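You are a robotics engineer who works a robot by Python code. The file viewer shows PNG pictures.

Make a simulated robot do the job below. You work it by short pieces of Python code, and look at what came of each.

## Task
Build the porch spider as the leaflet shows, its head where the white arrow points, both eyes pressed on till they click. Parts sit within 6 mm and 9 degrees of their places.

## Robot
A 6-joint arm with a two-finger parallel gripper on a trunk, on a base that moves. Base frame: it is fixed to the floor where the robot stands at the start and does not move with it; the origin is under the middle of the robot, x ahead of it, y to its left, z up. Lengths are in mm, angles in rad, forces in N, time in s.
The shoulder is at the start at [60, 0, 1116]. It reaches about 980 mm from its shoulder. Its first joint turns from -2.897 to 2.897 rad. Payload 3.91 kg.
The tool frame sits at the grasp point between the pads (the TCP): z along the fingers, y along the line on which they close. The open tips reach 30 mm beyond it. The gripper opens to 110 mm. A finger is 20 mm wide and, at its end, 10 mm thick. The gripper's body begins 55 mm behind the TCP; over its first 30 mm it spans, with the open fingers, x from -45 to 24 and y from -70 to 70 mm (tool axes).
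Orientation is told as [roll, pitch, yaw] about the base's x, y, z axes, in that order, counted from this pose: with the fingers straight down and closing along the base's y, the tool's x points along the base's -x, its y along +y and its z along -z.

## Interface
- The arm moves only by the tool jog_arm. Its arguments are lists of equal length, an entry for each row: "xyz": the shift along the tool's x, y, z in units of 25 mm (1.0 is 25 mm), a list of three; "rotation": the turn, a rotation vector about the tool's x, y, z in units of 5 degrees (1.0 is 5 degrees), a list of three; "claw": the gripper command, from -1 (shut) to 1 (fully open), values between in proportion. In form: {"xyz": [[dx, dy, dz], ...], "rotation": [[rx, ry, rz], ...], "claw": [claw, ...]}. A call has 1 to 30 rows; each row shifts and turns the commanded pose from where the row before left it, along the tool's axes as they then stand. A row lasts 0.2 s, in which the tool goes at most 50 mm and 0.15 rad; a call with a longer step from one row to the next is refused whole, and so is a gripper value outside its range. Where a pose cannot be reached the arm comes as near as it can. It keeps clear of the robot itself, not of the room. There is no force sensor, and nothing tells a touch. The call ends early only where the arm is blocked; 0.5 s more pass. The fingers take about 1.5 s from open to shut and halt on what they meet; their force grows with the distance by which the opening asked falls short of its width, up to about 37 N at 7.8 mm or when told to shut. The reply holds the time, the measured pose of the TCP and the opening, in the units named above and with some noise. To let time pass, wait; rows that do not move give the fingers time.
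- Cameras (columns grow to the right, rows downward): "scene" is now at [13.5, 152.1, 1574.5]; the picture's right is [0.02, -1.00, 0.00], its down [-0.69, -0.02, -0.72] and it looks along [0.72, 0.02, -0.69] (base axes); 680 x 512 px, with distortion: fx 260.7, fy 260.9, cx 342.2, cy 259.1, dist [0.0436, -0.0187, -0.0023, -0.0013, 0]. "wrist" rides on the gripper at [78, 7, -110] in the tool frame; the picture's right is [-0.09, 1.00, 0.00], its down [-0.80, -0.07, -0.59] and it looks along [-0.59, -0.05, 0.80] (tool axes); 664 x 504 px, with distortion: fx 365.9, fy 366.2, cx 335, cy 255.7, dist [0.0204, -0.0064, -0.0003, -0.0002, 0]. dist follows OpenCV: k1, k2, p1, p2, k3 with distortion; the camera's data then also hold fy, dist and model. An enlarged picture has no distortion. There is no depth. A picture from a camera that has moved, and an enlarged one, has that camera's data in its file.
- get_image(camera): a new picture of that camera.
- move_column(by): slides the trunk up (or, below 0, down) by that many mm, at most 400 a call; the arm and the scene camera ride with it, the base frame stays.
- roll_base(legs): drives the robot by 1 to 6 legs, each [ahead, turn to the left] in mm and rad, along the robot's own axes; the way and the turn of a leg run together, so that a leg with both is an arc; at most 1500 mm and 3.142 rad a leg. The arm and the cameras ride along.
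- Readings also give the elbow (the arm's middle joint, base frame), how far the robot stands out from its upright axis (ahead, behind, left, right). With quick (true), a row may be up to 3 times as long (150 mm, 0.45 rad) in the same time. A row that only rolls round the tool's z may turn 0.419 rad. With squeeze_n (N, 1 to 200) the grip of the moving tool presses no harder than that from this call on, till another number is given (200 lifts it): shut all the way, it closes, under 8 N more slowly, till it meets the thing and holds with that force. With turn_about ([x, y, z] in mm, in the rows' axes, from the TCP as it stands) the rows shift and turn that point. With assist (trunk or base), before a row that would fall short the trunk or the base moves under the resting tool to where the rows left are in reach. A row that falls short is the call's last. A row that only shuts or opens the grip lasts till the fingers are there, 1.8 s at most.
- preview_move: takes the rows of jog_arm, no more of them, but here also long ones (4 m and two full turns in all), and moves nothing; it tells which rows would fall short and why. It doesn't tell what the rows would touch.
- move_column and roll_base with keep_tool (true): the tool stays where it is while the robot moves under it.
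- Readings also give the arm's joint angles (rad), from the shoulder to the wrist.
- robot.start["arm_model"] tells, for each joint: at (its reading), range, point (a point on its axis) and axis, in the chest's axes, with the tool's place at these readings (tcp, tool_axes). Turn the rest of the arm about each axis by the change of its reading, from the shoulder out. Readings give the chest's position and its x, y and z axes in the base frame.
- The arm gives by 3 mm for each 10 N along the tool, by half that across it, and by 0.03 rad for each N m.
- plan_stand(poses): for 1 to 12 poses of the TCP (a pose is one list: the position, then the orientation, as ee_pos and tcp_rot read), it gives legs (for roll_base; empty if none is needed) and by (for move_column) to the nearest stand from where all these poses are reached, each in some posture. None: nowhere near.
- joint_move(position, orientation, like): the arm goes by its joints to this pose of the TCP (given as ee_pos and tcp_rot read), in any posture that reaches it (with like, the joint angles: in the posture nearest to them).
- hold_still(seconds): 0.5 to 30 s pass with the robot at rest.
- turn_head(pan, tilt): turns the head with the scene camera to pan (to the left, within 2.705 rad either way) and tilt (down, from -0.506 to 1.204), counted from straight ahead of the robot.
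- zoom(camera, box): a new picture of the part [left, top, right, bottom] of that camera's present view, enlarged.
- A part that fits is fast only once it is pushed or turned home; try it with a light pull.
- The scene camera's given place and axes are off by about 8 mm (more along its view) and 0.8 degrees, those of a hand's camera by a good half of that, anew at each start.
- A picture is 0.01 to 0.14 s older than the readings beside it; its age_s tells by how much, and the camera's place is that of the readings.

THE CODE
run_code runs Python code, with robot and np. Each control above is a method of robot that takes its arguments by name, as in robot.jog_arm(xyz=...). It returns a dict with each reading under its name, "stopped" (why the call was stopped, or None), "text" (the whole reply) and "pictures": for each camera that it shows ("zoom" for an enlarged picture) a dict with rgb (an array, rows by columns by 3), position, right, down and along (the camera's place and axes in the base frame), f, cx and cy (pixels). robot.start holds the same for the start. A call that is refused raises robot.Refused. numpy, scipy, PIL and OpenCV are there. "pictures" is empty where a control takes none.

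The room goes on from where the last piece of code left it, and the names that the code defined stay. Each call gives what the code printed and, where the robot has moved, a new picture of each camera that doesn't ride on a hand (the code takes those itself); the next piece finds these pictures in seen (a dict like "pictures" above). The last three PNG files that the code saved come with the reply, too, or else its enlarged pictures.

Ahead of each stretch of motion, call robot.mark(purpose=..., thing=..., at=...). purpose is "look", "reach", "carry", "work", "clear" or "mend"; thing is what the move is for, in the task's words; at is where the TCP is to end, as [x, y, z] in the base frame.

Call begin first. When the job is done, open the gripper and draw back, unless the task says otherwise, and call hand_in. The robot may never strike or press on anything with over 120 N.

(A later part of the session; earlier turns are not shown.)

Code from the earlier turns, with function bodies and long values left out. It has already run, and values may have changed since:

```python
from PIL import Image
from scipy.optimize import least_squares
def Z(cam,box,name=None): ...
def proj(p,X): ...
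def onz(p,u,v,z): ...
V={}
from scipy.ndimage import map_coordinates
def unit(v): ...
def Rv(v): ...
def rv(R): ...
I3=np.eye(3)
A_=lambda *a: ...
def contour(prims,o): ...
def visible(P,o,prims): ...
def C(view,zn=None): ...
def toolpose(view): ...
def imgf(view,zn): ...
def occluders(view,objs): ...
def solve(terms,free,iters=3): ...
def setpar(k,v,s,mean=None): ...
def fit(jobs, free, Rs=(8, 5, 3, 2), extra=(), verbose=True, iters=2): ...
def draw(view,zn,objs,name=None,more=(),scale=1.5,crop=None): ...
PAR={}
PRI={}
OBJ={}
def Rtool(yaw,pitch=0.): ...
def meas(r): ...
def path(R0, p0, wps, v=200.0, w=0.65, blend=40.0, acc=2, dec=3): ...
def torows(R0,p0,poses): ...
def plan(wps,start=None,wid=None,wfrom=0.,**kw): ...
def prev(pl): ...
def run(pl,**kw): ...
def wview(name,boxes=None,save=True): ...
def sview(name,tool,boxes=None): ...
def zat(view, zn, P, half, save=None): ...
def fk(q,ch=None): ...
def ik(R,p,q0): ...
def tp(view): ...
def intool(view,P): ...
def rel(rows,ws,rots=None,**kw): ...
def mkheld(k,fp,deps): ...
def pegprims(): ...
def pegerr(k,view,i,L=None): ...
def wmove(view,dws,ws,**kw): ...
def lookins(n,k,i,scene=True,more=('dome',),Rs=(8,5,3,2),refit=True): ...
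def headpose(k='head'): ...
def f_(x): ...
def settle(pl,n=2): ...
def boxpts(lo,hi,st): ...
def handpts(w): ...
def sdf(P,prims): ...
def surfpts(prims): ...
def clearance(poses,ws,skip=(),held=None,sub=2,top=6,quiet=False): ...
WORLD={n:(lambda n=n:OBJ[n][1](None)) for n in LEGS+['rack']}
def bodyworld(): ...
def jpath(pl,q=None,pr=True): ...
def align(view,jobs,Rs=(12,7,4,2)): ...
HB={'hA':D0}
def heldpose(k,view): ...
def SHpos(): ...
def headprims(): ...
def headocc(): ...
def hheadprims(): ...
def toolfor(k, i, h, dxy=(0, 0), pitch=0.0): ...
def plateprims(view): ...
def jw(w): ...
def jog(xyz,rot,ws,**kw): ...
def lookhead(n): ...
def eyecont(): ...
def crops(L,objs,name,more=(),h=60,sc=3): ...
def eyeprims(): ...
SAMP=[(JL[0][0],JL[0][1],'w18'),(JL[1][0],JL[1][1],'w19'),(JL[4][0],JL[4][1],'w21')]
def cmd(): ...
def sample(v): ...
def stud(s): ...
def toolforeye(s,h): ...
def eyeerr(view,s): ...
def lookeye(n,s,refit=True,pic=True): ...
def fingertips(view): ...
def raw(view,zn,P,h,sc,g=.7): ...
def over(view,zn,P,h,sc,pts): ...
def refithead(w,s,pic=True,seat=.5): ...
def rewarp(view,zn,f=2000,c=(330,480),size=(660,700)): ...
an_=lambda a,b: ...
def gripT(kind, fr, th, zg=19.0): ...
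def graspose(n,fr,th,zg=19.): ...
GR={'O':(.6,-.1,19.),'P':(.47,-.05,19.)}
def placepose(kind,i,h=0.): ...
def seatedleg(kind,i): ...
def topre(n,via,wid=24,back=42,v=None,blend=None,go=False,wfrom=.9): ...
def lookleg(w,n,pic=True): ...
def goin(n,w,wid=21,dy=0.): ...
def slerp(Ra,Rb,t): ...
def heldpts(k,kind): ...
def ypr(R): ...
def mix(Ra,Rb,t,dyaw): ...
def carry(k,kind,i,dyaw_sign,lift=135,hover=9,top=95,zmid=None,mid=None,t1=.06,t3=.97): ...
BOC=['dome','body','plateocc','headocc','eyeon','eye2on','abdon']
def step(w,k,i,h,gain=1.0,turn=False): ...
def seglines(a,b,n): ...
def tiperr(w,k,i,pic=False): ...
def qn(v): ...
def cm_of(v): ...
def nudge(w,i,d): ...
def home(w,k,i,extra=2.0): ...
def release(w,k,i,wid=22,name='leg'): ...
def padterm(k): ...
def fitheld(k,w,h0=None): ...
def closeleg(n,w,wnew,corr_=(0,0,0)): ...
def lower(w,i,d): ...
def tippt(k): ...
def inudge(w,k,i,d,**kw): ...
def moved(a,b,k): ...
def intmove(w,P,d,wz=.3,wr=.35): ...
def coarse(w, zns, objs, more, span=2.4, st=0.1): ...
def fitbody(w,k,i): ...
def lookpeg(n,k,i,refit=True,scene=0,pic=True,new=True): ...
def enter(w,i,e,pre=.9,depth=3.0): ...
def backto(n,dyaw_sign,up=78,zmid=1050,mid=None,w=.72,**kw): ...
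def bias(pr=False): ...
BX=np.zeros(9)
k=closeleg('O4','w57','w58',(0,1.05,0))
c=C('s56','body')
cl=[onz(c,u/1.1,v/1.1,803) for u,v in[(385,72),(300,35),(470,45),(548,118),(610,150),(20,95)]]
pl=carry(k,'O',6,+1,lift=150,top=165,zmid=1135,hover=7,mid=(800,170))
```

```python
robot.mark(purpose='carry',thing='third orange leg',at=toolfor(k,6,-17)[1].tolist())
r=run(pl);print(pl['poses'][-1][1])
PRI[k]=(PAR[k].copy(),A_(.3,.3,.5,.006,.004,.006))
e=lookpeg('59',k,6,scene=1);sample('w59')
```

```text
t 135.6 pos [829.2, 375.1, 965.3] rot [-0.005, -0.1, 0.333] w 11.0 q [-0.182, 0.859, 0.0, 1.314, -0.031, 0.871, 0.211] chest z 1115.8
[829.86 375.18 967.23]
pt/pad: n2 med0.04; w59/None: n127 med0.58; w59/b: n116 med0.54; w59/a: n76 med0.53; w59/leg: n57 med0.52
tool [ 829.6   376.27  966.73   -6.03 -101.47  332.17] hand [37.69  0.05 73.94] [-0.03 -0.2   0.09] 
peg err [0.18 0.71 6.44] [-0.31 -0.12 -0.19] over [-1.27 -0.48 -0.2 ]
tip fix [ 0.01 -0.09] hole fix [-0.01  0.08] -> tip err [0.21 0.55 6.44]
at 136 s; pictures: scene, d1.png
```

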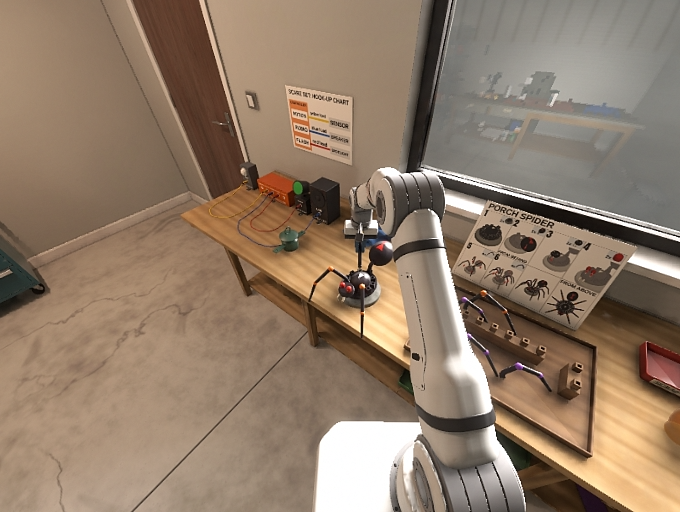

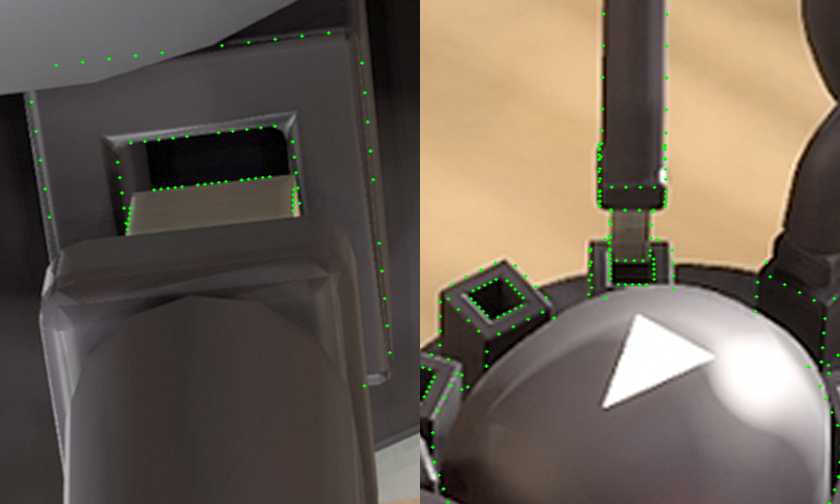

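```python
r=lower('w59',6,(-.2,-.45,-4.8))
e=lookpeg('60',k,6,scene=0)
```

```text
t 136.8 pos [829.7, 374.4, 961.0] rot [-0.005, -0.1, 0.333] w 11.0 q [-0.182, 0.864, 0.0, 1.318, -0.031, 0.86, 0.211] chest z 1115.8
pt/pad: n2 med0.04; w60/None: n125 med0.53; w60/b: n113 med0.57; w60/a: n72 med0.36; w60/leg: n55 med0.68
tool [ 830.25  375.91  961.72   -3.36 -101.49  334.68] hand [37.68  0.05 73.96] [-0.06 -0.18  0.06] 
peg err [0.69 0.34 1.41] [-0.13 -0.1   0.  ] over [-0.23 -0.25 -0.32]
tip fix [ 0.01 -0.09] hole fix [0.   0.01] -> tip err [0.7  0.24 1.41]
at 137 s; pictures: scene, d1.png
```

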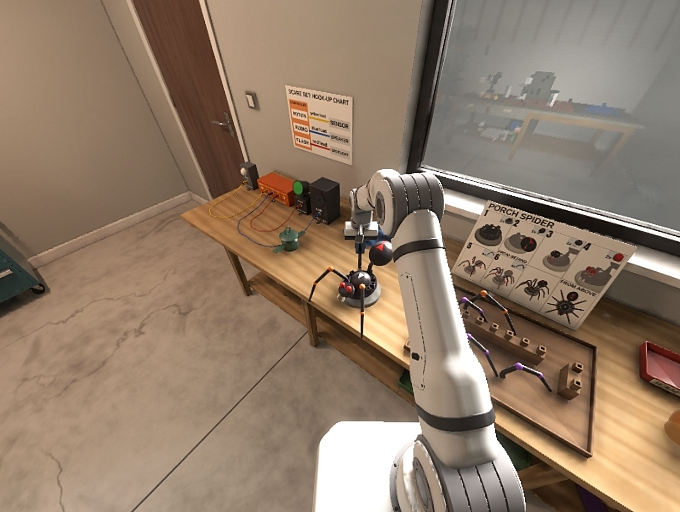

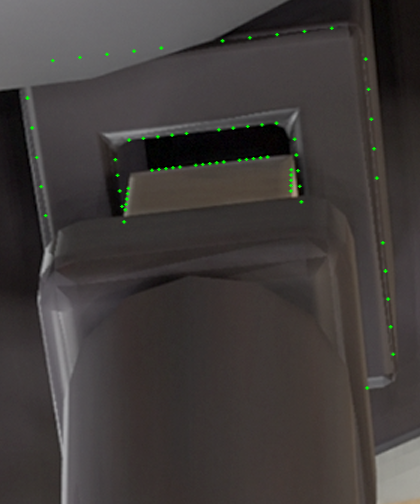

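```python
r=enter('w60',6,e)
e=lookpeg('61',k,6,scene=1)
```

```text
t 138.1 pos [829.1, 375.3, 957.6] rot [-0.005, -0.099, 0.333] w 11.0 q [-0.182, 0.871, 0.0, 1.318, -0.033, 0.857, 0.213] chest z 1115.8
pt/pad: n2 med0.03; w61/None: n127 med0.53; w61/b: n120 med0.70; w61/a: n66 med0.86; w61/leg: n50 med0.50
tool [829.91 376.09 956.91  -6.86 -99.77 334.68] hand [37.77  0.07 73.94] [-0.07 -0.13  0.06] 
peg err [ 0.16  0.32 -3.33] [-0.32  0.05 -0.02] over [ 0.02  0.38 -0.71]
at 138 s; pictures: scene, d1.png
```

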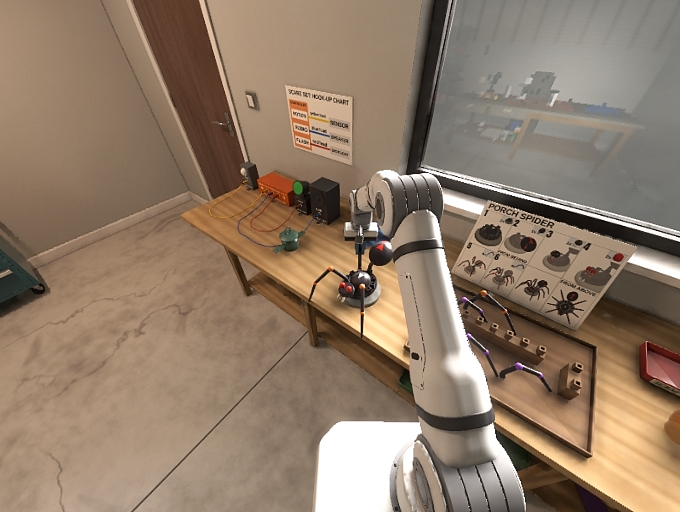

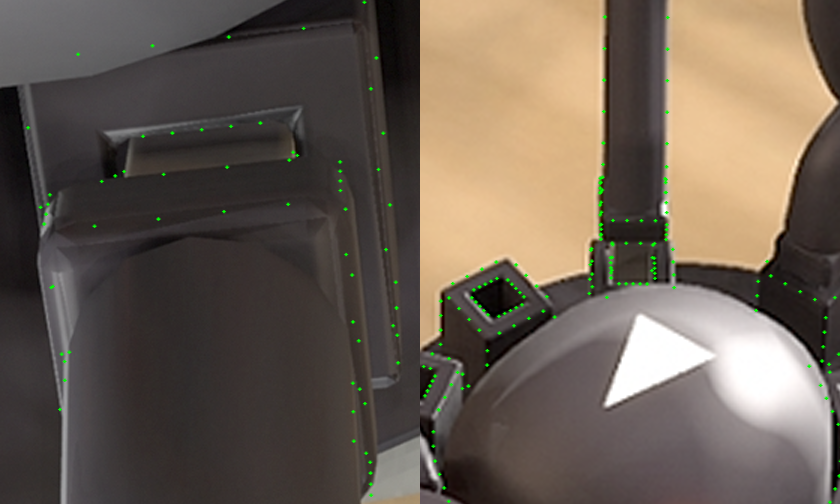

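```python
r=home('w61',k,6)
e=lookpeg('62',k,6,scene=1)
for fr,th,zg in((.6,-.1,19),(.62,-.1,23),(.62,-.15,24),(.6,-.2,23),(.65,-.2,24),(.65,-.15,25)):
    R,p=graspose('O2',fr,th,zg)
    L=clearance([(R,p-R[:,2]*70),(R,p)],[20,20],skip=['O2'],sub=8,top=2,quiet=True)
    Rg,pg=gripT('O',fr,th,zg);Kt=(A_(PAR['shO'][0],0,PAR['shO'][1])-pg)@Rg
    print(fr,th,zg,'knee in tool',Kt,', '.join(f'{a[0]}-{a[1]} {d:.1f}' for a,(d,i) in L), 'P4 knee in tool',(OBJ['P4'][1](None)[4][1]-p)@R)
```

```text
t 139.4 pos [828.7, 375.2, 944.2] rot [-0.005, -0.1, 0.333] w 11.0 q [-0.182, 0.888, 0.0, 1.323, -0.031, 0.833, 0.211] chest z 1115.9
pt/pad: n2 med0.10; w62/None: n125 med0.54; w62/b: n111 med0.55; w62/a: n61 med0.81; w62/leg: n47 med0.47
tool [ 829.78  375.71  944.     -3.6  -100.9   333.23] hand [37.85  0.07 73.91] [-0.12 -0.15 -0.  ] 
peg err [ -0.06   0.37 -16.25] [-0.09 -0.03 -0.01] over [-0.07  0.11  1.75]
0.6 -0.1 19 knee in tool [-23.98   0.    -6.98] finger-P4 4.1, finger-rack 27.8 P4 knee in tool [ 25.83 -32.13   6.54]
0.62 -0.1 23 knee in tool [-22.78   0.    -1.68] finger-P4 4.2, finger-rack 29.3 P4 knee in tool [ 27.03 -32.13  11.84]
0.62 -0.15 24 knee in tool [-23.99   0.     0.49] finger-P4 4.2, finger-rack 29.5 P4 knee in tool [ 26.44 -32.13  11.5 ]
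0.6 -0.2 23 knee in tool [-26.46   0.    -0.45] finger-P4 4.2, finger-rack 28.6 P4 knee in tool [ 24.46 -32.13   8.02]
0.65 -0.2 24 knee in tool [-23.15   0.     3.48] finger-P4 4.2, finger-rack 30.4 P4 knee in tool [ 27.76 -32.13  11.95]
0.65 -0.15 25 knee in tool [-22.09   0.     3.35] finger-P4 4.3, finger-rack 31.0 P4 knee in tool [ 28.33 -32.13  14.36]
at 139 s; pictures: scene, d1.png
```

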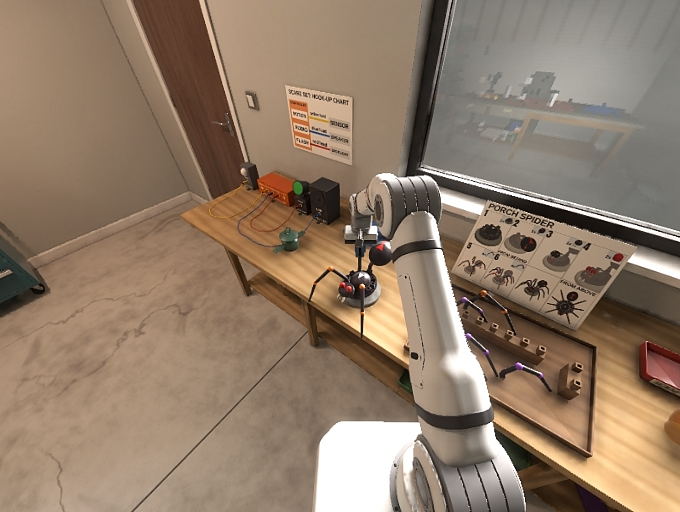

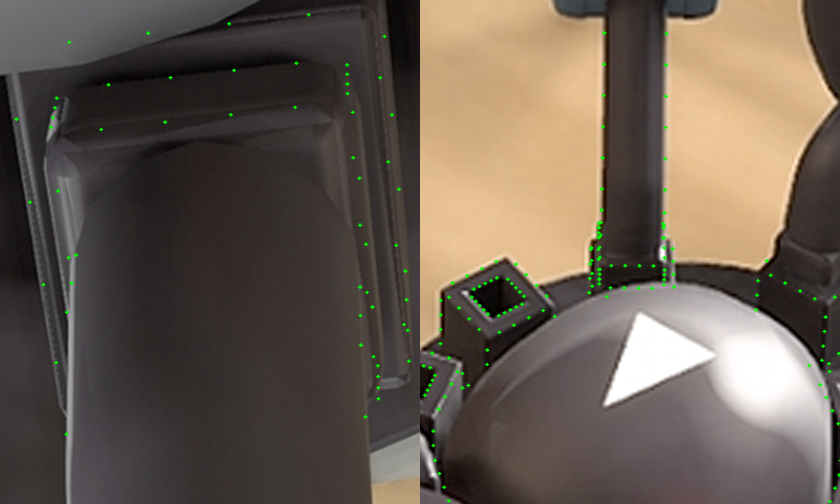

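```python
r=release('w62',k,6,name='third orange leg')
pl=backto('O2',-1,zmid=1060,wid=21)
robot.mark(purpose='reach',thing='fourth orange leg',at=graspose('O2',*GR['O'])[1].tolist())
L=clearance(pl['poses'][2:],pl['ws'][2:],quiet=True)
assert L[0][1][0]>4
r=run(pl);print(pl['poses'][-1][1])
lookleg('w63','O2');sample('w63')
```

```text
t 140.1 pos [829.1, 374.7, 943.1] rot [-0.005, -0.1, 0.333] w 22.1 q [-0.182, 0.89, 0.0, 1.323, -0.031, 0.831, 0.211] chest z 1115.8
q min [-0.18  0.56  0.    1.32 -0.48  0.83  0.21] max [ 0.31  0.89  0.    1.67 -0.03  1.    2.19] max step [0.04 0.05 0.   0.06 0.04 0.05 0.14] end [ 0.31  0.74  0.    1.67 -0.48  0.91  2.19]
clear: finger-L6 4.6@0, finger-O2 9.4@21, finger-P4 17.4@21, finger-abd 22.7@0, hand-L6 50.1@0, finger-rack 52.1@21
25 rows; dyaw -2.17
t 145.2 pos [793.6, -17.6, 945.6] rot [0.003, -0.387, -1.834] w 21.0 q [0.316, 0.733, 0.0, 1.681, -0.482, 0.901, 2.196] chest z 1115.8
[795.74 -16.32 948.  ]
w63/None: n632 med0.39; w63/leg: n314 med0.60; w63/peg: n38 med0.61
dv [ 0.14  0.25 -0.17] leg moved [-0.02 -0.   -0.7 ] to go (tool axes) [ 1.14  0.83 40.68] turn [ 0.16 -0.06 -0.  ]
at 145 s; pictures: scene, d1.png
```

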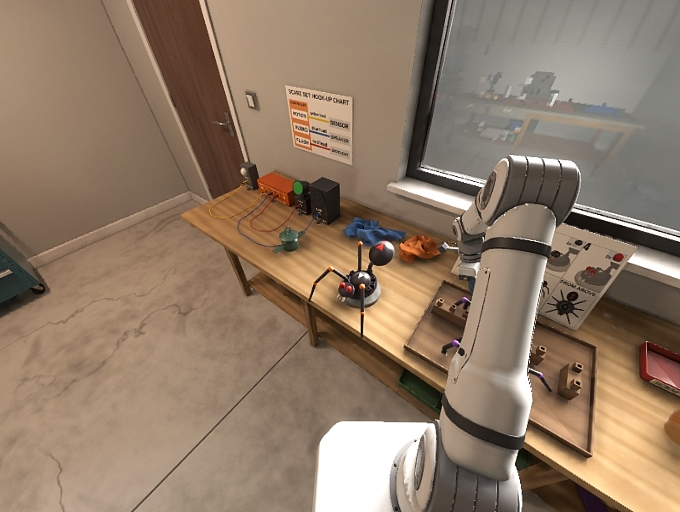

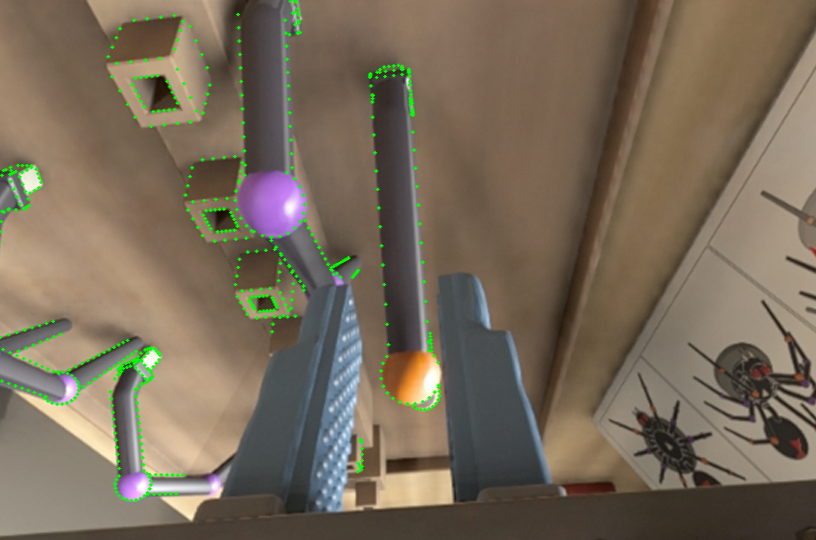

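```python
r=goin('O2','w63',wid=20,dy=.2)
lookleg('w64','O2');sample('w64')
```

```text
t 146.9 pos [792.5, -31.6, 909.2] rot [-0.007, -0.393, -1.831] w 20.5 q [0.339, 0.796, 0.0, 1.684, -0.517, 0.843, 2.218] chest z 1115.8
w64/None: n478 med0.46; w64/leg: n253 med0.63; w64/peg: n29 med0.60
dv [-0.26 -0.79 -1.09] leg moved [ 0.01  0.02 -3.19] to go (tool axes) [-0.08 -0.23  1.46] turn [-0.25  0.19  0.36]
at 147 s; pictures: scene, d1.png
```

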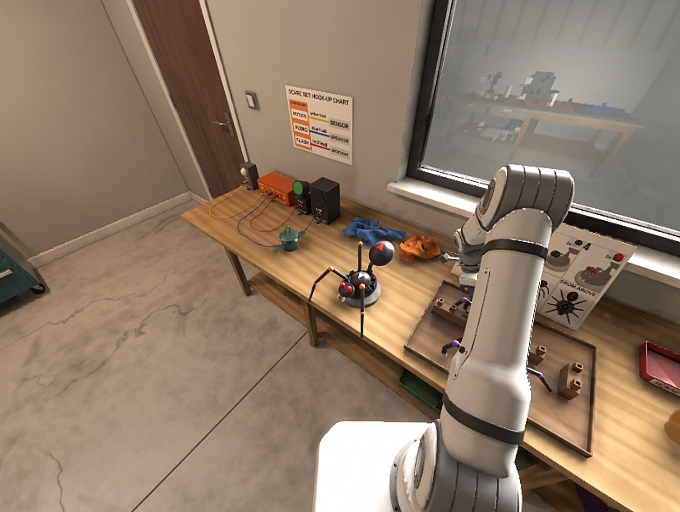

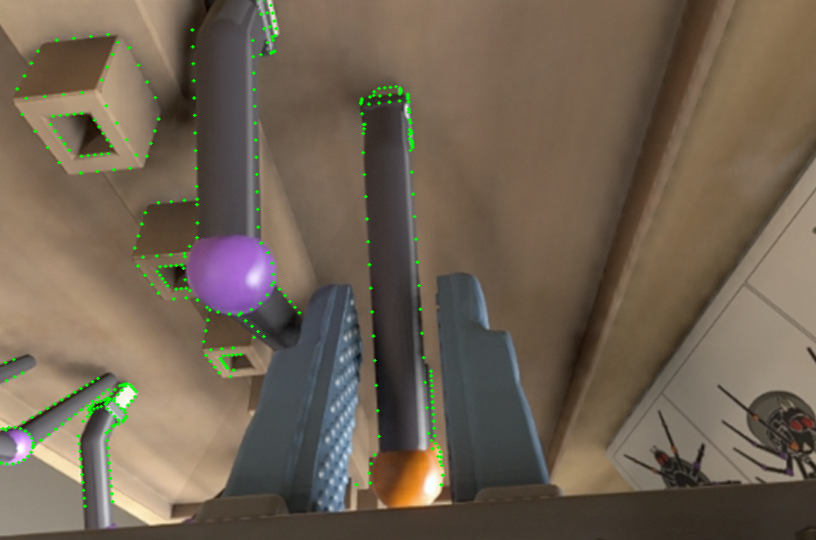

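```python
k=closeleg('O2','w64','w65')
pl=carry(k,'O',4,+1,lift=135,top=110,hover=7);_=prev(pl)
```

```text
t 147.9 pos [792.6, -31.5, 909.0] rot [-0.007, -0.393, -1.831] w 10.9 q [0.339, 0.798, 0.0, 1.684, -0.515, 0.843, 2.218] chest z 1115.8
pt/pad: n2 med0.12; w65/leg: n56 med0.49; w65/peg: n39 med1.01
in hand [37.78 -0.05 75.92] shift [-0.12 -0.58  0.03] turn [ 0.48 -0.15 -0.22] sd [0.09 0.04 0.5  0.19 0.19 0.29]
q min [-0.1   0.51  0.    1.47 -0.52  0.84  1.47] max [ 0.34  0.8   0.    1.68 -0.12  1.06  2.22] max step [0.07 0.06 0.   0.06 0.05 0.07 0.09] end [-0.1   0.74  0.    1.53 -0.13  0.85  1.48]
clear: held-body 5.9@16, held-table 12.7@0, finger-P4 14.8@0, held-P4 18.1@2, held-abd 24.1@16, held-rack 37.1@0, finger-abd 39.7@16
20 rows; dyaw 0.88
20 rows: every row is in reach
at 148 s; pictures: scene, d1.png
```

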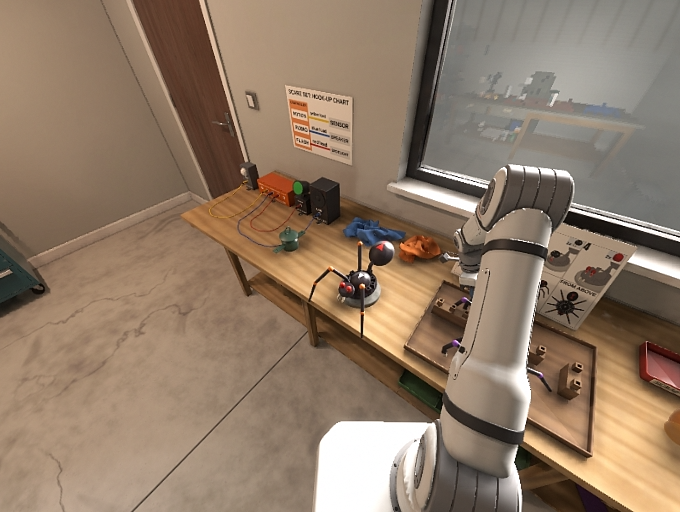

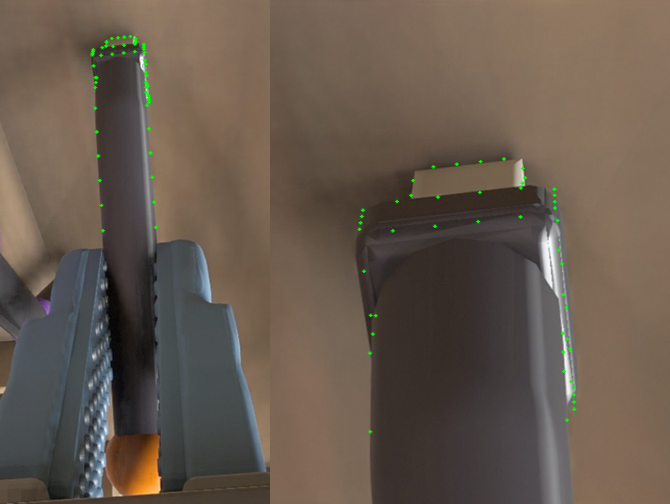

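```python
robot.mark(purpose='carry',thing='fourth orange leg',at=toolfor(k,4,-17)[1].tolist())
r=run(pl);print(pl['poses'][-1][1])
PRI[k]=(PAR[k].copy(),A_(.3,.3,.5,.006,.004,.006))
e=lookpeg('66',k,4,scene=1);sample('w66')
```

```text
t 152.0 pos [800.4, 286.4, 969.2] rot [0.001, -0.098, -0.949] w 10.9 q [-0.103, 0.742, 0.0, 1.536, -0.129, 0.848, 1.478] chest z 1115.8
[801.21 285.85 969.24]
pt/pad: n2 med0.14; w66/None: n126 med0.42; w66/b: n114 med0.57; w66/a: n82 med0.74; w66/leg: n55 med0.55
tool [ 801.29  286.47  968.43    1.44  -98.86 -948.59] hand [37.79 -0.01 75.92] [ 0.4  -0.24 -0.29] 
peg err [-0.63  0.26  6.24] [-0.02  0.03  0.18] over [-0.58  0.51 -0.58]
tip fix [0.08 0.01] hole fix [0.01 0.08] -> tip err [-0.56  0.19  6.24]
at 152 s; pictures: scene, d1.png
```

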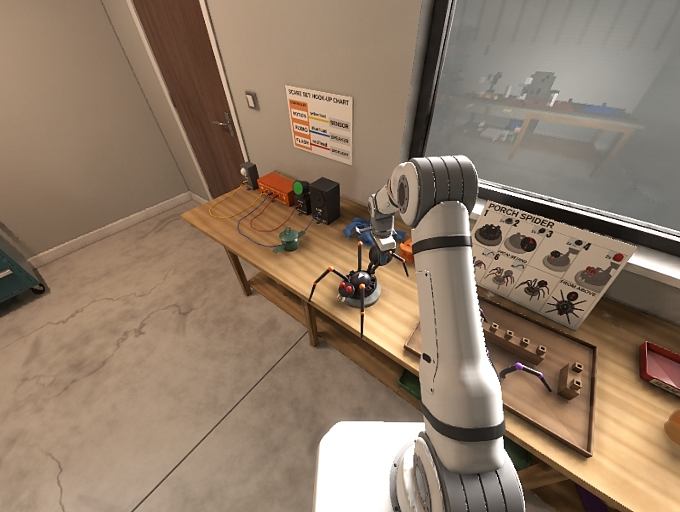

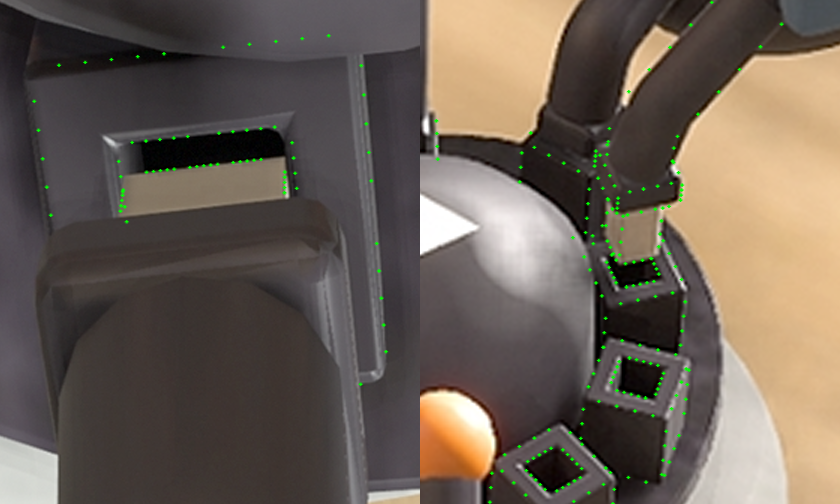

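```python
r=lower('w66',4,(.45,-.15,-4.6))
e=lookpeg('67',k,4,scene=0)
```

```text
t 153.1 pos [800.8, 285.5, 964.3] rot [0.001, -0.098, -0.949] w 10.9 q [-0.103, 0.749, 0.0, 1.539, -0.129, 0.84, 1.48] chest z 1115.8
pt/pad: n2 med0.13; w67/None: n125 med0.40; w67/b: n110 med0.65; w67/a: n77 med0.57; w67/leg: n56 med0.48
tool [ 801.12  286.39  963.45    0.86  -97.76 -947.84] hand [37.74 -0.01 75.89] [ 0.37 -0.26 -0.31] 
peg err [-0.72  0.01  1.33] [-0.04  0.07  0.25] over [-0.74  0.77 -0.87]
tip fix [ 0.03 -0.05] hole fix [0.04 0.09] -> tip err [-0.74 -0.14  1.33]
at 153 s; pictures: scene, d1.png
```

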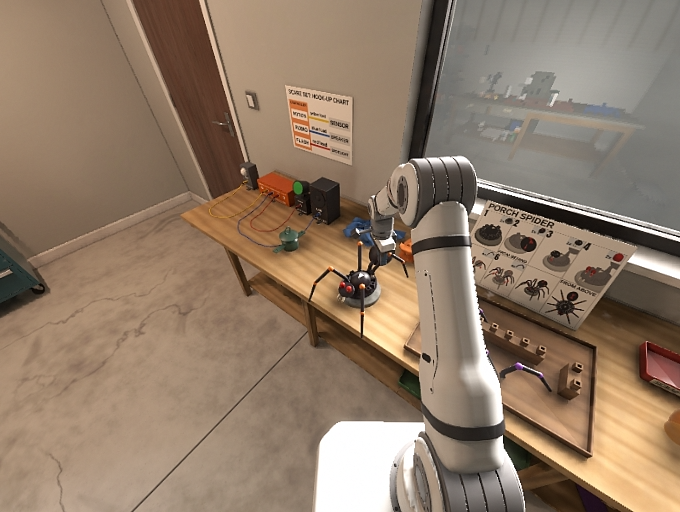

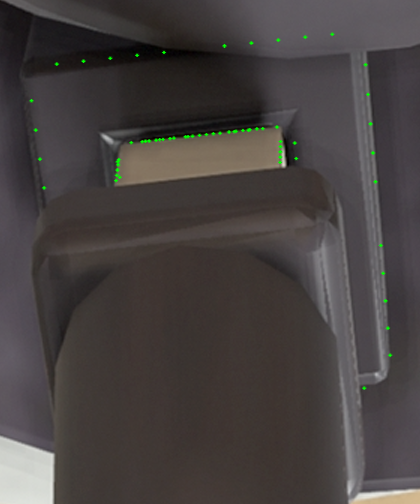

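```python
r=enter('w67',4,e)
e=lookpeg('68',k,4,scene=1)
```

```text
t 154.4 pos [801.6, 285.4, 959.5] rot [-0.001, -0.09, -0.948] w 10.9 q [-0.098, 0.759, 0.0, 1.532, -0.12, 0.84, 1.468] chest z 1115.9
pt/pad: n2 med0.13; w68/None: n130 med0.39; w68/b: n115 med0.65; w68/a: n75 med0.68; w68/leg: n52 med0.52
tool [ 802.41  285.22  959.15   -2.25  -90.66 -947.85] hand [37.83 -0.01 75.9 ] [ 0.4  -0.14 -0.29] 
peg err [ 0.18  0.07 -2.77] [-0.24  0.6   0.21] over [ 0.    0.13 -0.84]
at 154 s; pictures: scene, d1.png
```

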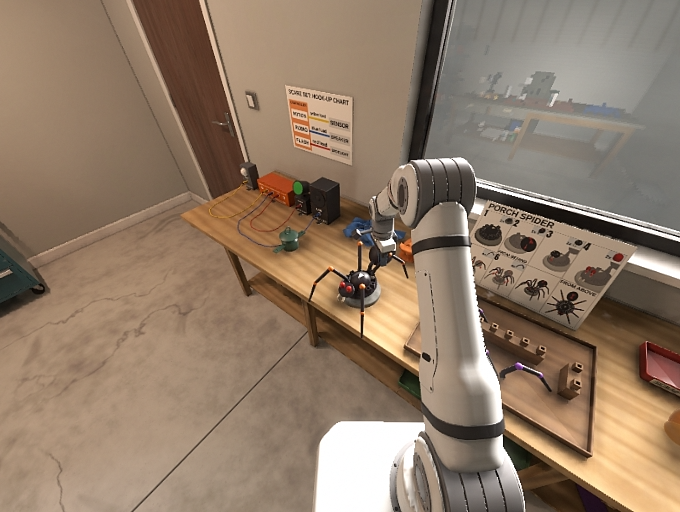

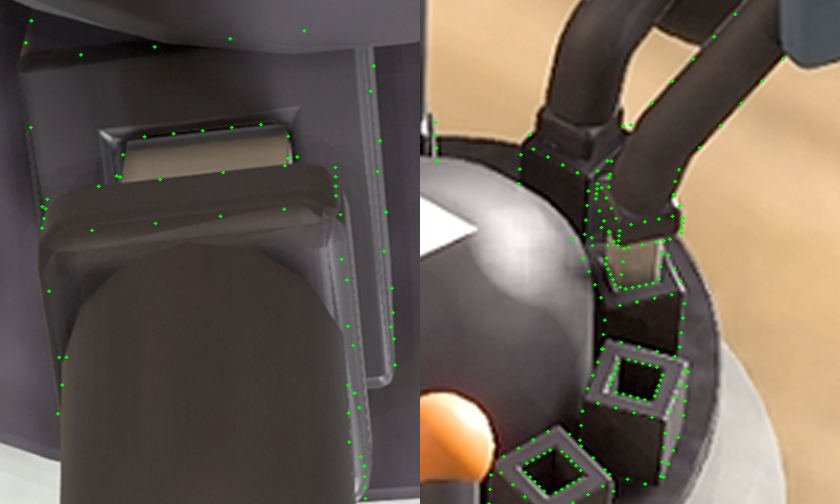

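```python
r=home('w68',k,4)
e=lookpeg('69',k,4,scene=0)
W0=dict(WORLD);WORLD['L4']=lambda:seatedleg('O',4)
for g in((.5,-.05,20),(.54,-.1,21),(1.0,-.1,21)):
    GR['P']=g;Rg,pg=gripT('P',*g);print(g,'knee',(A_(PAR['shP'][0],0,PAR['shP'][1])-pg)@Rg,'tip',(A_(0,0,-17)-pg)@Rg)
    WORLD['L2']=lambda:seatedleg('P',2)
    R,p=placepose('P',3);L=clearance([(R,p+A_(0,0,60)),(R,p)],[19,19],top=4,quiet=True,sub=6);print('  s3',', '.join(f'{a[0]}-{a[1]} {d:.1f}' for a,(d,_) in L))
    for n,skip in(('P1',[]),('P2',['P1']),('P3',['P1','P2']),('P4',['P1','P2','P3'])):
        R,p=graspose(n,*g);q0_=A_(.3,.6,0,2,-.6,.7,2.6);q,e_=ik(R,p,q0_);q2,_=ik(R,p-R[:,2]*97,q)
        L=clearance([(R,p-R[:,2]*70),(R,p)],[22,22],skip=[n]+skip,sub=5,top=2,quiet=True)
        print('  ',n,q,q2[[3,4,5,6]],', '.join(f'{a[0]}-{a[1]} {d:.1f}' for a,(d,i) in L))
WORLD.clear();WORLD.update(W0)
```

```text
t 155.7 pos [802.2, 285.8, 945.8] rot [-0.002, -0.095, -0.947] w 10.9 q [-0.099, 0.782, 0.0, 1.534, -0.127, 0.815, 1.477] chest z 1115.9
pt/pad: n2 med0.21; w69/None: n130 med0.47; w69/b: n114 med0.65; w69/a: n65 med0.56; w69/leg: n48 med0.64
tool [ 802.53  285.48  945.42   -3.08  -92.62 -944.37] hand [37.91 -0.08 75.9 ] [ 0.47 -0.14 -0.29] 
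peg err [  0.15   0.05 -16.57] [-0.35  0.48  0.39] over [0.05 0.42 1.36]
(0.5, -0.05, 20) knee [-21.04   0.     1.23] tip [22.76  0.   73.09]
  s3 finger-L4 7.7, finger-L2 9.8, hand-L4 16.6, finger-body 26.8
   P1 [ 0.14  0.63  0.    2.27 -0.75  0.61  2.75] [ 2.2  -0.52  0.83  2.57] finger-P2 16.2, finger-tray 46.8
   P2 [ 0.25  0.67  0.    2.14 -0.67  0.67  2.66] [ 2.08 -0.5   0.89  2.53] finger-table 47.3, hand-P4 47.8
   P3 [ 0.57  0.58  0.    2.41 -1.58  0.43  2.8 ] [ 2.45 -1.03  0.53  2.33] finger-table 47.3, finger-tray 67.6
   P4 [ 0.23  0.83  0.    1.73 -0.59  0.84  2.39] [ 1.67 -0.49  1.02  2.31] finger-rack -6.1, finger-table 47.3
(0.54, -0.1, 21) knee [-20.2    0.     4.72] tip [27.14  0.   74.3 ]
  s3 finger-L4 8.5, finger-L2 10.9, hand-L4 20.0, hand-L1 28.4
   P1 [ 0.12  0.64  0.    2.25 -0.76  0.66  2.78] [ 2.18 -0.54  0.88  2.6 ] finger-P2 16.3, finger-tray 48.9
   P2 [ 0.23  0.68  0.    2.13 -0.69  0.73  2.69] [ 2.05 -0.52  0.94  2.56] hand-P4 47.9, finger-table 50.0
   P3 [ 0.54  0.59  0.    2.42 -1.61  0.48  2.86] [ 2.45 -1.1   0.57  2.43] finger-table 50.0, finger-tray 69.4
   P4 [ 0.21  0.84  0.    1.72 -0.62  0.89  2.42] [ 1.65 -0.52  1.07  2.35] finger-rack -6.1, finger-table 50.0
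(1.0, -0.1, 21) knee [ 0.  0. 21.] tip [47.34  0.   90.58]
  s3 finger-L4 16.6, finger-L2 19.5, hand-L4 35.9, hand-L1 46.8
   P1 [ 0.14  0.57  0.    2.27 -0.73  0.7   2.72] [ 2.19 -0.53  0.92  2.56] finger-P2 13.3, finger-tray 69.5
   P2 [ 0.25  0.62  0.    2.15 -0.68  0.75  2.65] [ 2.06 -0.51  0.97  2.52] hand-P4 64.4, finger-rack 68.4
   P3 [ 0.57  0.52  0.    2.42 -1.5   0.48  2.71] [ 2.44 -1.01  0.6   2.29] finger-table 74.1, finger-rack 79.0
   P4 [ 0.23  0.79  0.    1.74 -0.61  0.91  2.39] [ 1.66 -0.52  1.1   2.32] finger-rack 10.9, finger-body 66.1
at 156 s; pictures: scene, d1.png
```

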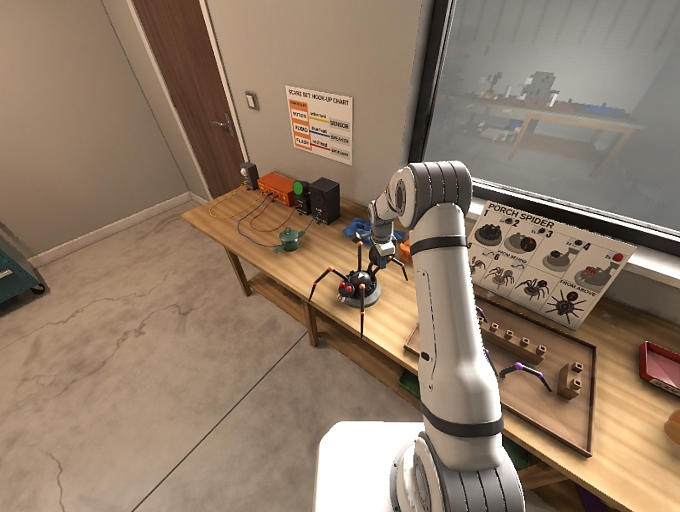

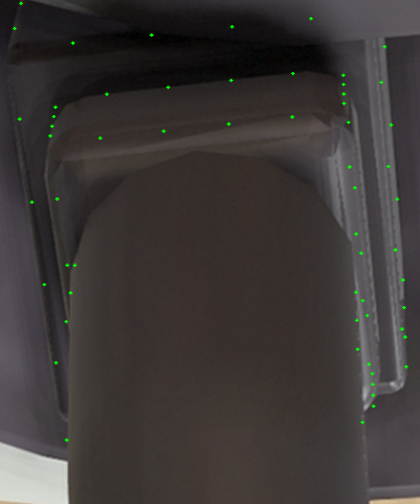

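```python
GR['P']=(.51,-.05,20.5)
r=release('w69',k,4,name='fourth orange leg')
pl=backto('P1',-1,zmid=1030,wid=24,mid=(690,150))
L=clearance(pl['poses'][2:],pl['ws'][2:],quiet=True);assert L[0][1][0]>4
robot.mark(purpose='reach',thing='first purple leg',at=graspose('P1',*GR['P'])[1].tolist())
r=run(pl);print(pl['poses'][-1][1])
lookleg('w70','P1');sample('w70')
sview('s70','w70');V['s70']['z']['body']=Z('scene',[290,228,440,341]);_=draw('s70','body',['L1','L9','L4','L6'],'d2.png',more=BOC,scale=1.1)
```

```text
t 156.9 pos [802.6, 286.9, 945.2] rot [0.005, -0.096, -0.952] w 21.9 q [-0.101, 0.778, 0.0, 1.539, -0.133, 0.805, 1.485] chest z 1115.8
q min [-0.11  0.4   0.    1.51 -0.63  0.7   1.48] max [ 0.1   0.78  0.    2.25 -0.13  0.92  2.65] max step [0.03 0.08 0.   0.14 0.06 0.06 0.16] end [ 0.1   0.53  0.    2.25 -0.63  0.7   2.65]
clear: finger-L4 4.4@0, finger-P1 12.5@13, finger-abd 22.8@0, finger-P2 34.4@13, hand-L4 51.8@0, hand-L6 57.0@0
17 rows; dyaw -0.91
t 160.4 pos [607.1, 49.6, 922.5] rot [-0.001, -0.454, -1.86] w 23.8 q [0.106, 0.536, 0.0, 2.253, -0.634, 0.695, 2.655] chest z 1115.8
[607.32  50.5  923.78]
w70/None: n489 med0.36; w70/leg: n171 med0.67; w70/peg: n34 med0.63
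dv [-0.62 -0.62 -0.97] leg moved [ 0.05 -0.03  1.4 ] to go (tool axes) [ 0.09  0.16 40.14] turn [-0.26 -0.07 -0.17]
at 160 s; pictures: scene, d1.png, d2.png
```

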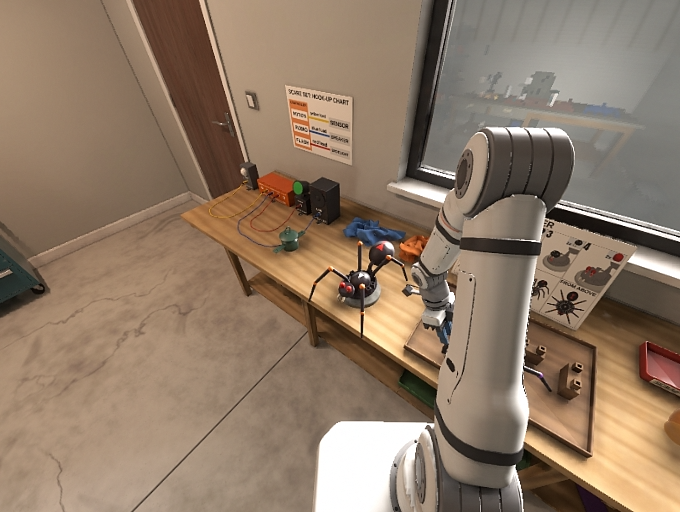

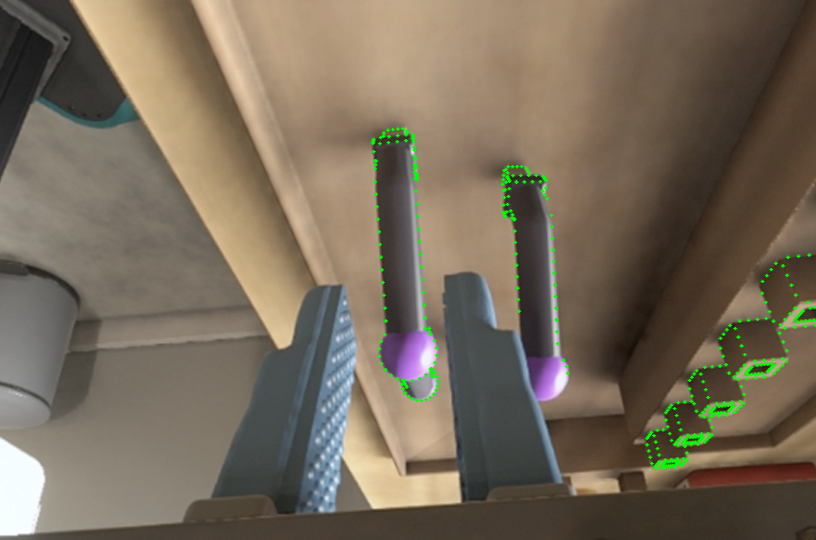

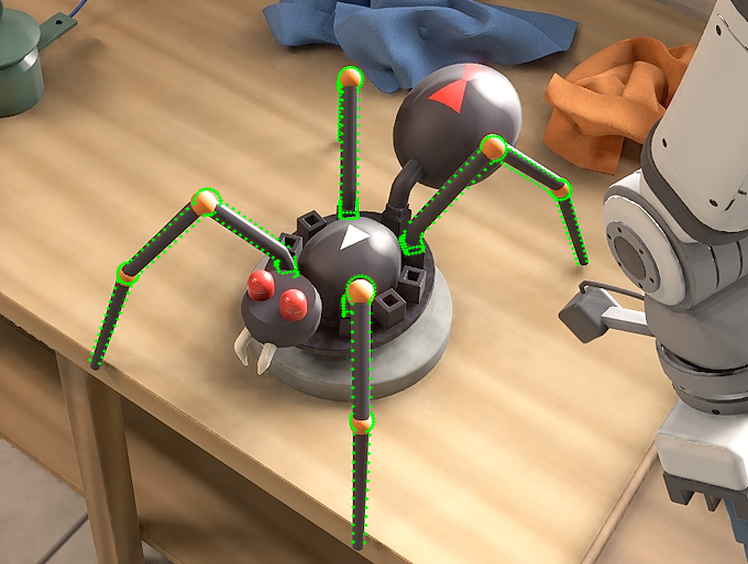

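```python
clearance([graspose('P1',*GR['P'])],[21],skip=['P1'])
r=goin('P1','w70')
lookleg('w71','P1');sample('w71')
```

```text
clear: finger-P2 16.7@0, finger-tray 47.9@0, finger-table 48.2@0, hand-P2 58.3@0, finger-body 66.3@0, hand-body 80.4@0
t 162.1 pos [600.7, 33.9, 888.1] rot [0.005, -0.461, -1.851] w 21.3 q [0.138, 0.616, 0.0, 2.276, -0.756, 0.613, 2.759] chest z 1115.8
w71/None: n323 med0.40; w71/leg: n158 med0.77; w71/peg: n34 med0.81
dv [-0.58  0.35 -1.14] leg moved [ 0.03 -0.03  0.51] to go (tool axes) [0.24 0.46 1.58] turn [0.38 0.29 0.12]
at 162 s; pictures: scene, d1.png
```

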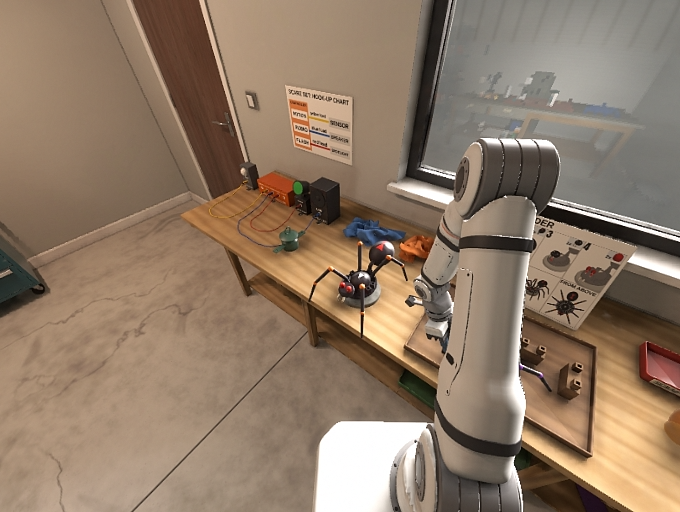

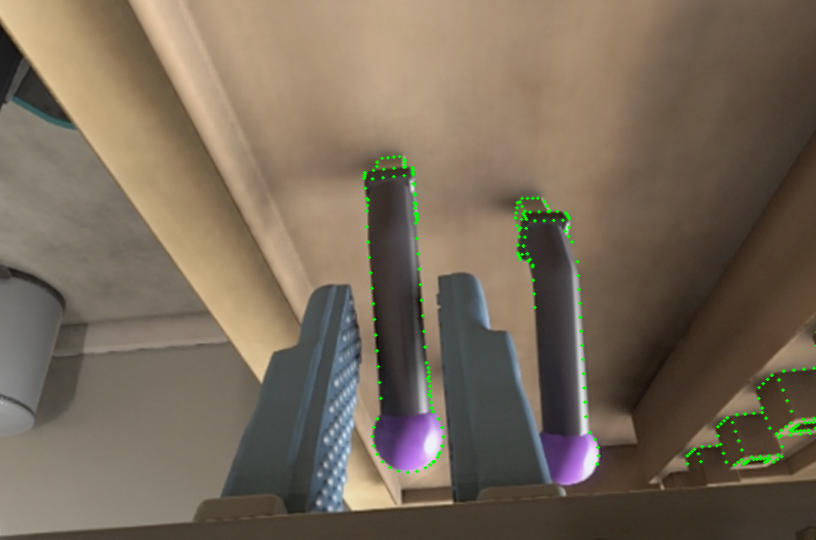

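```python
k=closeleg('P1','w71','w72')
pl=carry(k,'P',3,+1,lift=110,top=65,hover=7,zmid=1020);_=prev(pl)
```

```text
t 163.1 pos [600.8, 33.9, 887.9] rot [0.005, -0.461, -1.851] w 10.8 q [0.14, 0.616, 0.0, 2.276, -0.757, 0.613, 2.759] chest z 1115.8
pt/pad: n2 med0.19; w72/leg: n53 med0.53; w72/peg: n34 med0.52
in hand [23.11 -0.22 58.34] shift [-0.28 -0.3   0.5 ] turn [0.64 0.05 0.83] sd [0.09 0.03 0.28 0.17 0.15 0.23]
q min [-0.12  0.35  0.    1.67 -0.76  0.61  2.06] max [ 0.14  0.7   0.    2.28 -0.08  0.89  2.76] max step [0.06 0.09 0.   0.11 0.09 0.07 0.11] end [-0.12  0.7   0.    1.68 -0.08  0.77  2.06]
clear: held-body 7.0@13, held-table 12.6@0, held-L4 15.6@13, held-P2 21.4@4, finger-L4 23.2@13, finger-P2 28.1@0, held-P3 31.3@0
17 rows; dyaw 0.31
17 rows: every row is in reach
at 163 s; pictures: scene, d1.png
```

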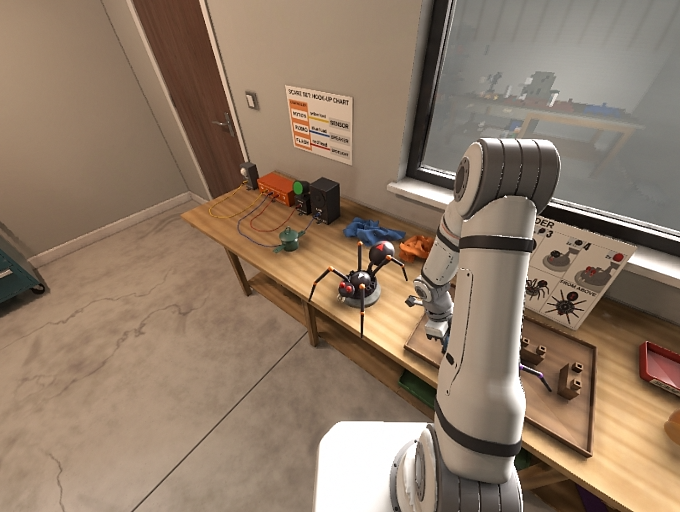

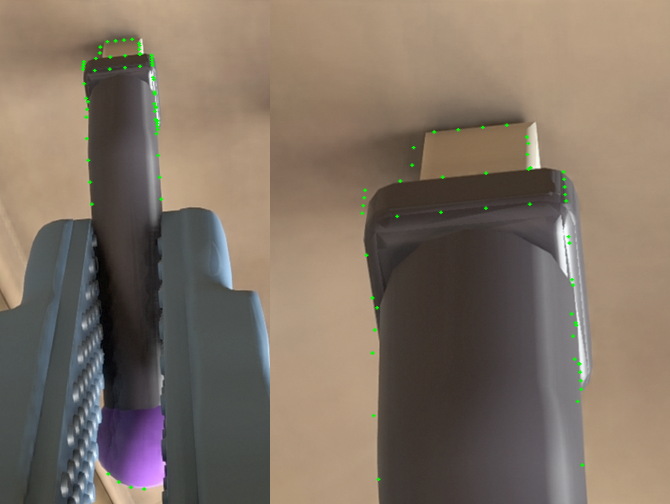

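```python
def edgescore(w,zns,ob,more=()):
    occ=occluders(w,[ob]+list(more));tot=0;cnt=0
    for zn in zns:
        cam=C(w,zn);o=cam['position'];im=imgf(w,zn)
        P,T=contour(OBJ[ob][1](w),o);uv=proj(cam,P);t=unit(proj(cam,P+unit(T)*.05)-uv+1e-9);n=np.c_[-t[:,1],t[:,0]]
        ok=visible(P,o,occ)&(uv[:,0]>4)&(uv[:,1]>4)&(uv[:,0]<im.shape[1]-5)&(uv[:,1]<im.shape[0]-5)
        s=np.arange(-3.5,3.6,1);G=uv[ok,None]+n[ok,None]*s[None,:,None]
        pr=np.stack([map_coordinates(im[...,c],[G[...,1],G[...,0]],order=1) for c in range(3)],2)
        g=np.linalg.norm(np.diff(pr,axis=1),axis=2).max(1);tot+=np.minimum(g,5).sum();cnt+=ok.sum()
    return tot/cnt
def fitheld(k,w,h0=None):
    if h0 is not None: setpar(k,h0,[.6,.8,.6,.03,.004,.03])
    h0=PAR[k].copy();solve([padterm(k)],[k],2);h1=PAR[k].copy();kind=k[1];sh=PAR['sh'+kind]
    R1=Rv(h1[3:]);Hp=A_(0,0,PAR['LS'][4]);K=A_(sh[0],0,sh[1]);u=R1@HB[k]@unit(K-Hp);G=h1[:3]+R1@HB[k]@K;best=[]
    for tw in np.radians([-3,-2,-1,0,1,2,3]):
        Q=Rv(u*tw);PAR[k][:]=np.r_[G+Q@(h1[:3]-G),rv(Q@R1)]
        sd=fit([(w,'leg',[k],[]),(w,'peg',[k],[])],[k],Rs=(5,3,2),extra=[padterm(k)],verbose=False)
        best.append((edgescore(w,['leg','peg'],k),PAR[k].copy()))
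    print([(round(s,2),round(float((p[:3]+Rv(p[3:])@HB[k]@A_(0,0,-17))[1]),2)) for s,p in best])
    PAR[k][:]=max(best,key=lambda a:a[0])[1]
    print('in hand',PAR[k][:3],'shift',(PAR[k]-h0)[:3],'turn',np.degrees(PAR[k][3:]))
    a=draw(w,'leg',[k],scale=1,crop=[200,0,470,504]);b=draw(w,'peg',[k],scale=1,crop=[130,0,530,504])
    Image.fromarray(np.hstack([a,b])).save('d1.png')
fitheld(k,'w72',PRI[k][0].copy())
pl=carry(k,'P',3,+1,lift=110,top=65,hover=7,zmid=1020)
```

```text
[(np.float64(4.79), -0.6), (np.float64(4.8), -0.53), (np.float64(4.81), -0.52), (np.float64(4.81), -0.46), (np.float64(4.88), 0.26), (np.float64(4.9), 0.45), (np.float64(4.93), 0.56)]
in hand [23.16  0.37 58.33] shift [-0.23  0.29  0.49] turn [-1.07 -0.04 -0.45]
q min [-0.11  0.35  0.    1.65 -0.76  0.61  2.06] max [ 0.14  0.71  0.    2.28 -0.06  0.92  2.76] max step [0.05 0.09 0.   0.11 0.09 0.07 0.11] end [-0.11  0.71  0.    1.66 -0.06  0.8   2.06]
clear: held-body 7.0@13, held-table 12.5@0, held-L4 15.6@13, held-P2 20.2@4, finger-L4 23.1@13, finger-P2 28.1@0, held-P3 28.1@0
17 rows; dyaw 0.29
at 163 s; pictures: d1.png
```

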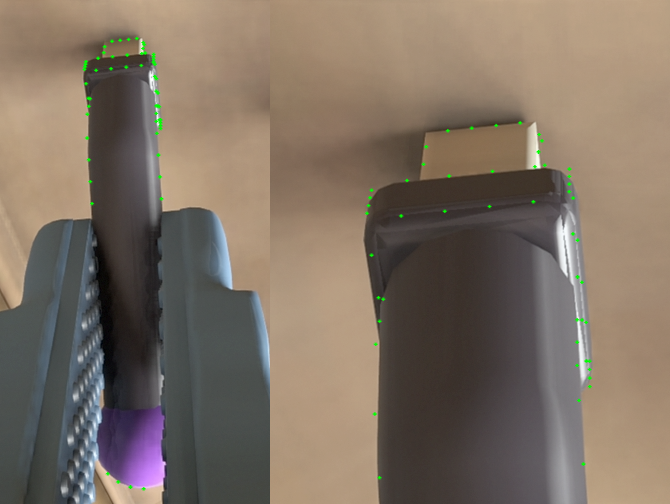

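```python
PAR[k][3:]*=.7;PAR[k][1]=.28
pl=carry(k,'P',3,+1,lift=110,top=65,hover=7,zmid=1020)
robot.mark(purpose='carry',thing='first purple leg',at=toolfor(k,3,-17)[1].tolist())
r=run(pl);print(pl['poses'][-1][1])
PRI[k]=(PAR[k].copy(),A_(.3,.3,.5,.008,.004,.008))
e=lookpeg('73',k,3,scene=2);sample('w73')
```

```text
q min [-0.11  0.35  0.    1.65 -0.76  0.61  2.06] max [ 0.14  0.71  0.    2.28 -0.06  0.92  2.76] max step [0.05 0.09 0.   0.11 0.09 0.07 0.11] end [-0.11  0.71  0.    1.67 -0.07  0.8   2.07]
clear: held-body 7.0@13, held-table 12.5@0, held-L4 15.6@13, held-P2 20.3@4, finger-L4 23.2@13, finger-P2 28.1@0, held-P3 28.5@0
17 rows; dyaw 0.29
t 166.6 pos [758.2, 283.9, 946.7] rot [-0.004, -0.059, -1.565] w 10.7 q [-0.113, 0.714, 0.0, 1.662, -0.07, 0.799, 2.072] chest z 1115.8
[756.79 281.55 949.42]
pt/pad: n2 med0.47; w73/None: n134 med0.54; w73/b: n103 med0.71; w73/a: n89 med0.65; w73/leg: n57 med0.75; s73/peg: n352 med0.34; s73/leg: n113 med0.44
tool [  758.77   282.89   947.86    -5.66   -58.79 -1564.67] hand [23.09  0.25 58.39] [-0.72  0.04 -0.17] 
peg err [-0.96  1.97  5.3 ] [-0.   -0.16 -0.1 ] over [ 1.78  1.4  -1.27]
tip fix [ 0.   -0.11] hole fix [-0.01 -0.03] -> tip err [-0.94  1.88  5.3 ]
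at 167 s; pictures: scene, d1.png
```

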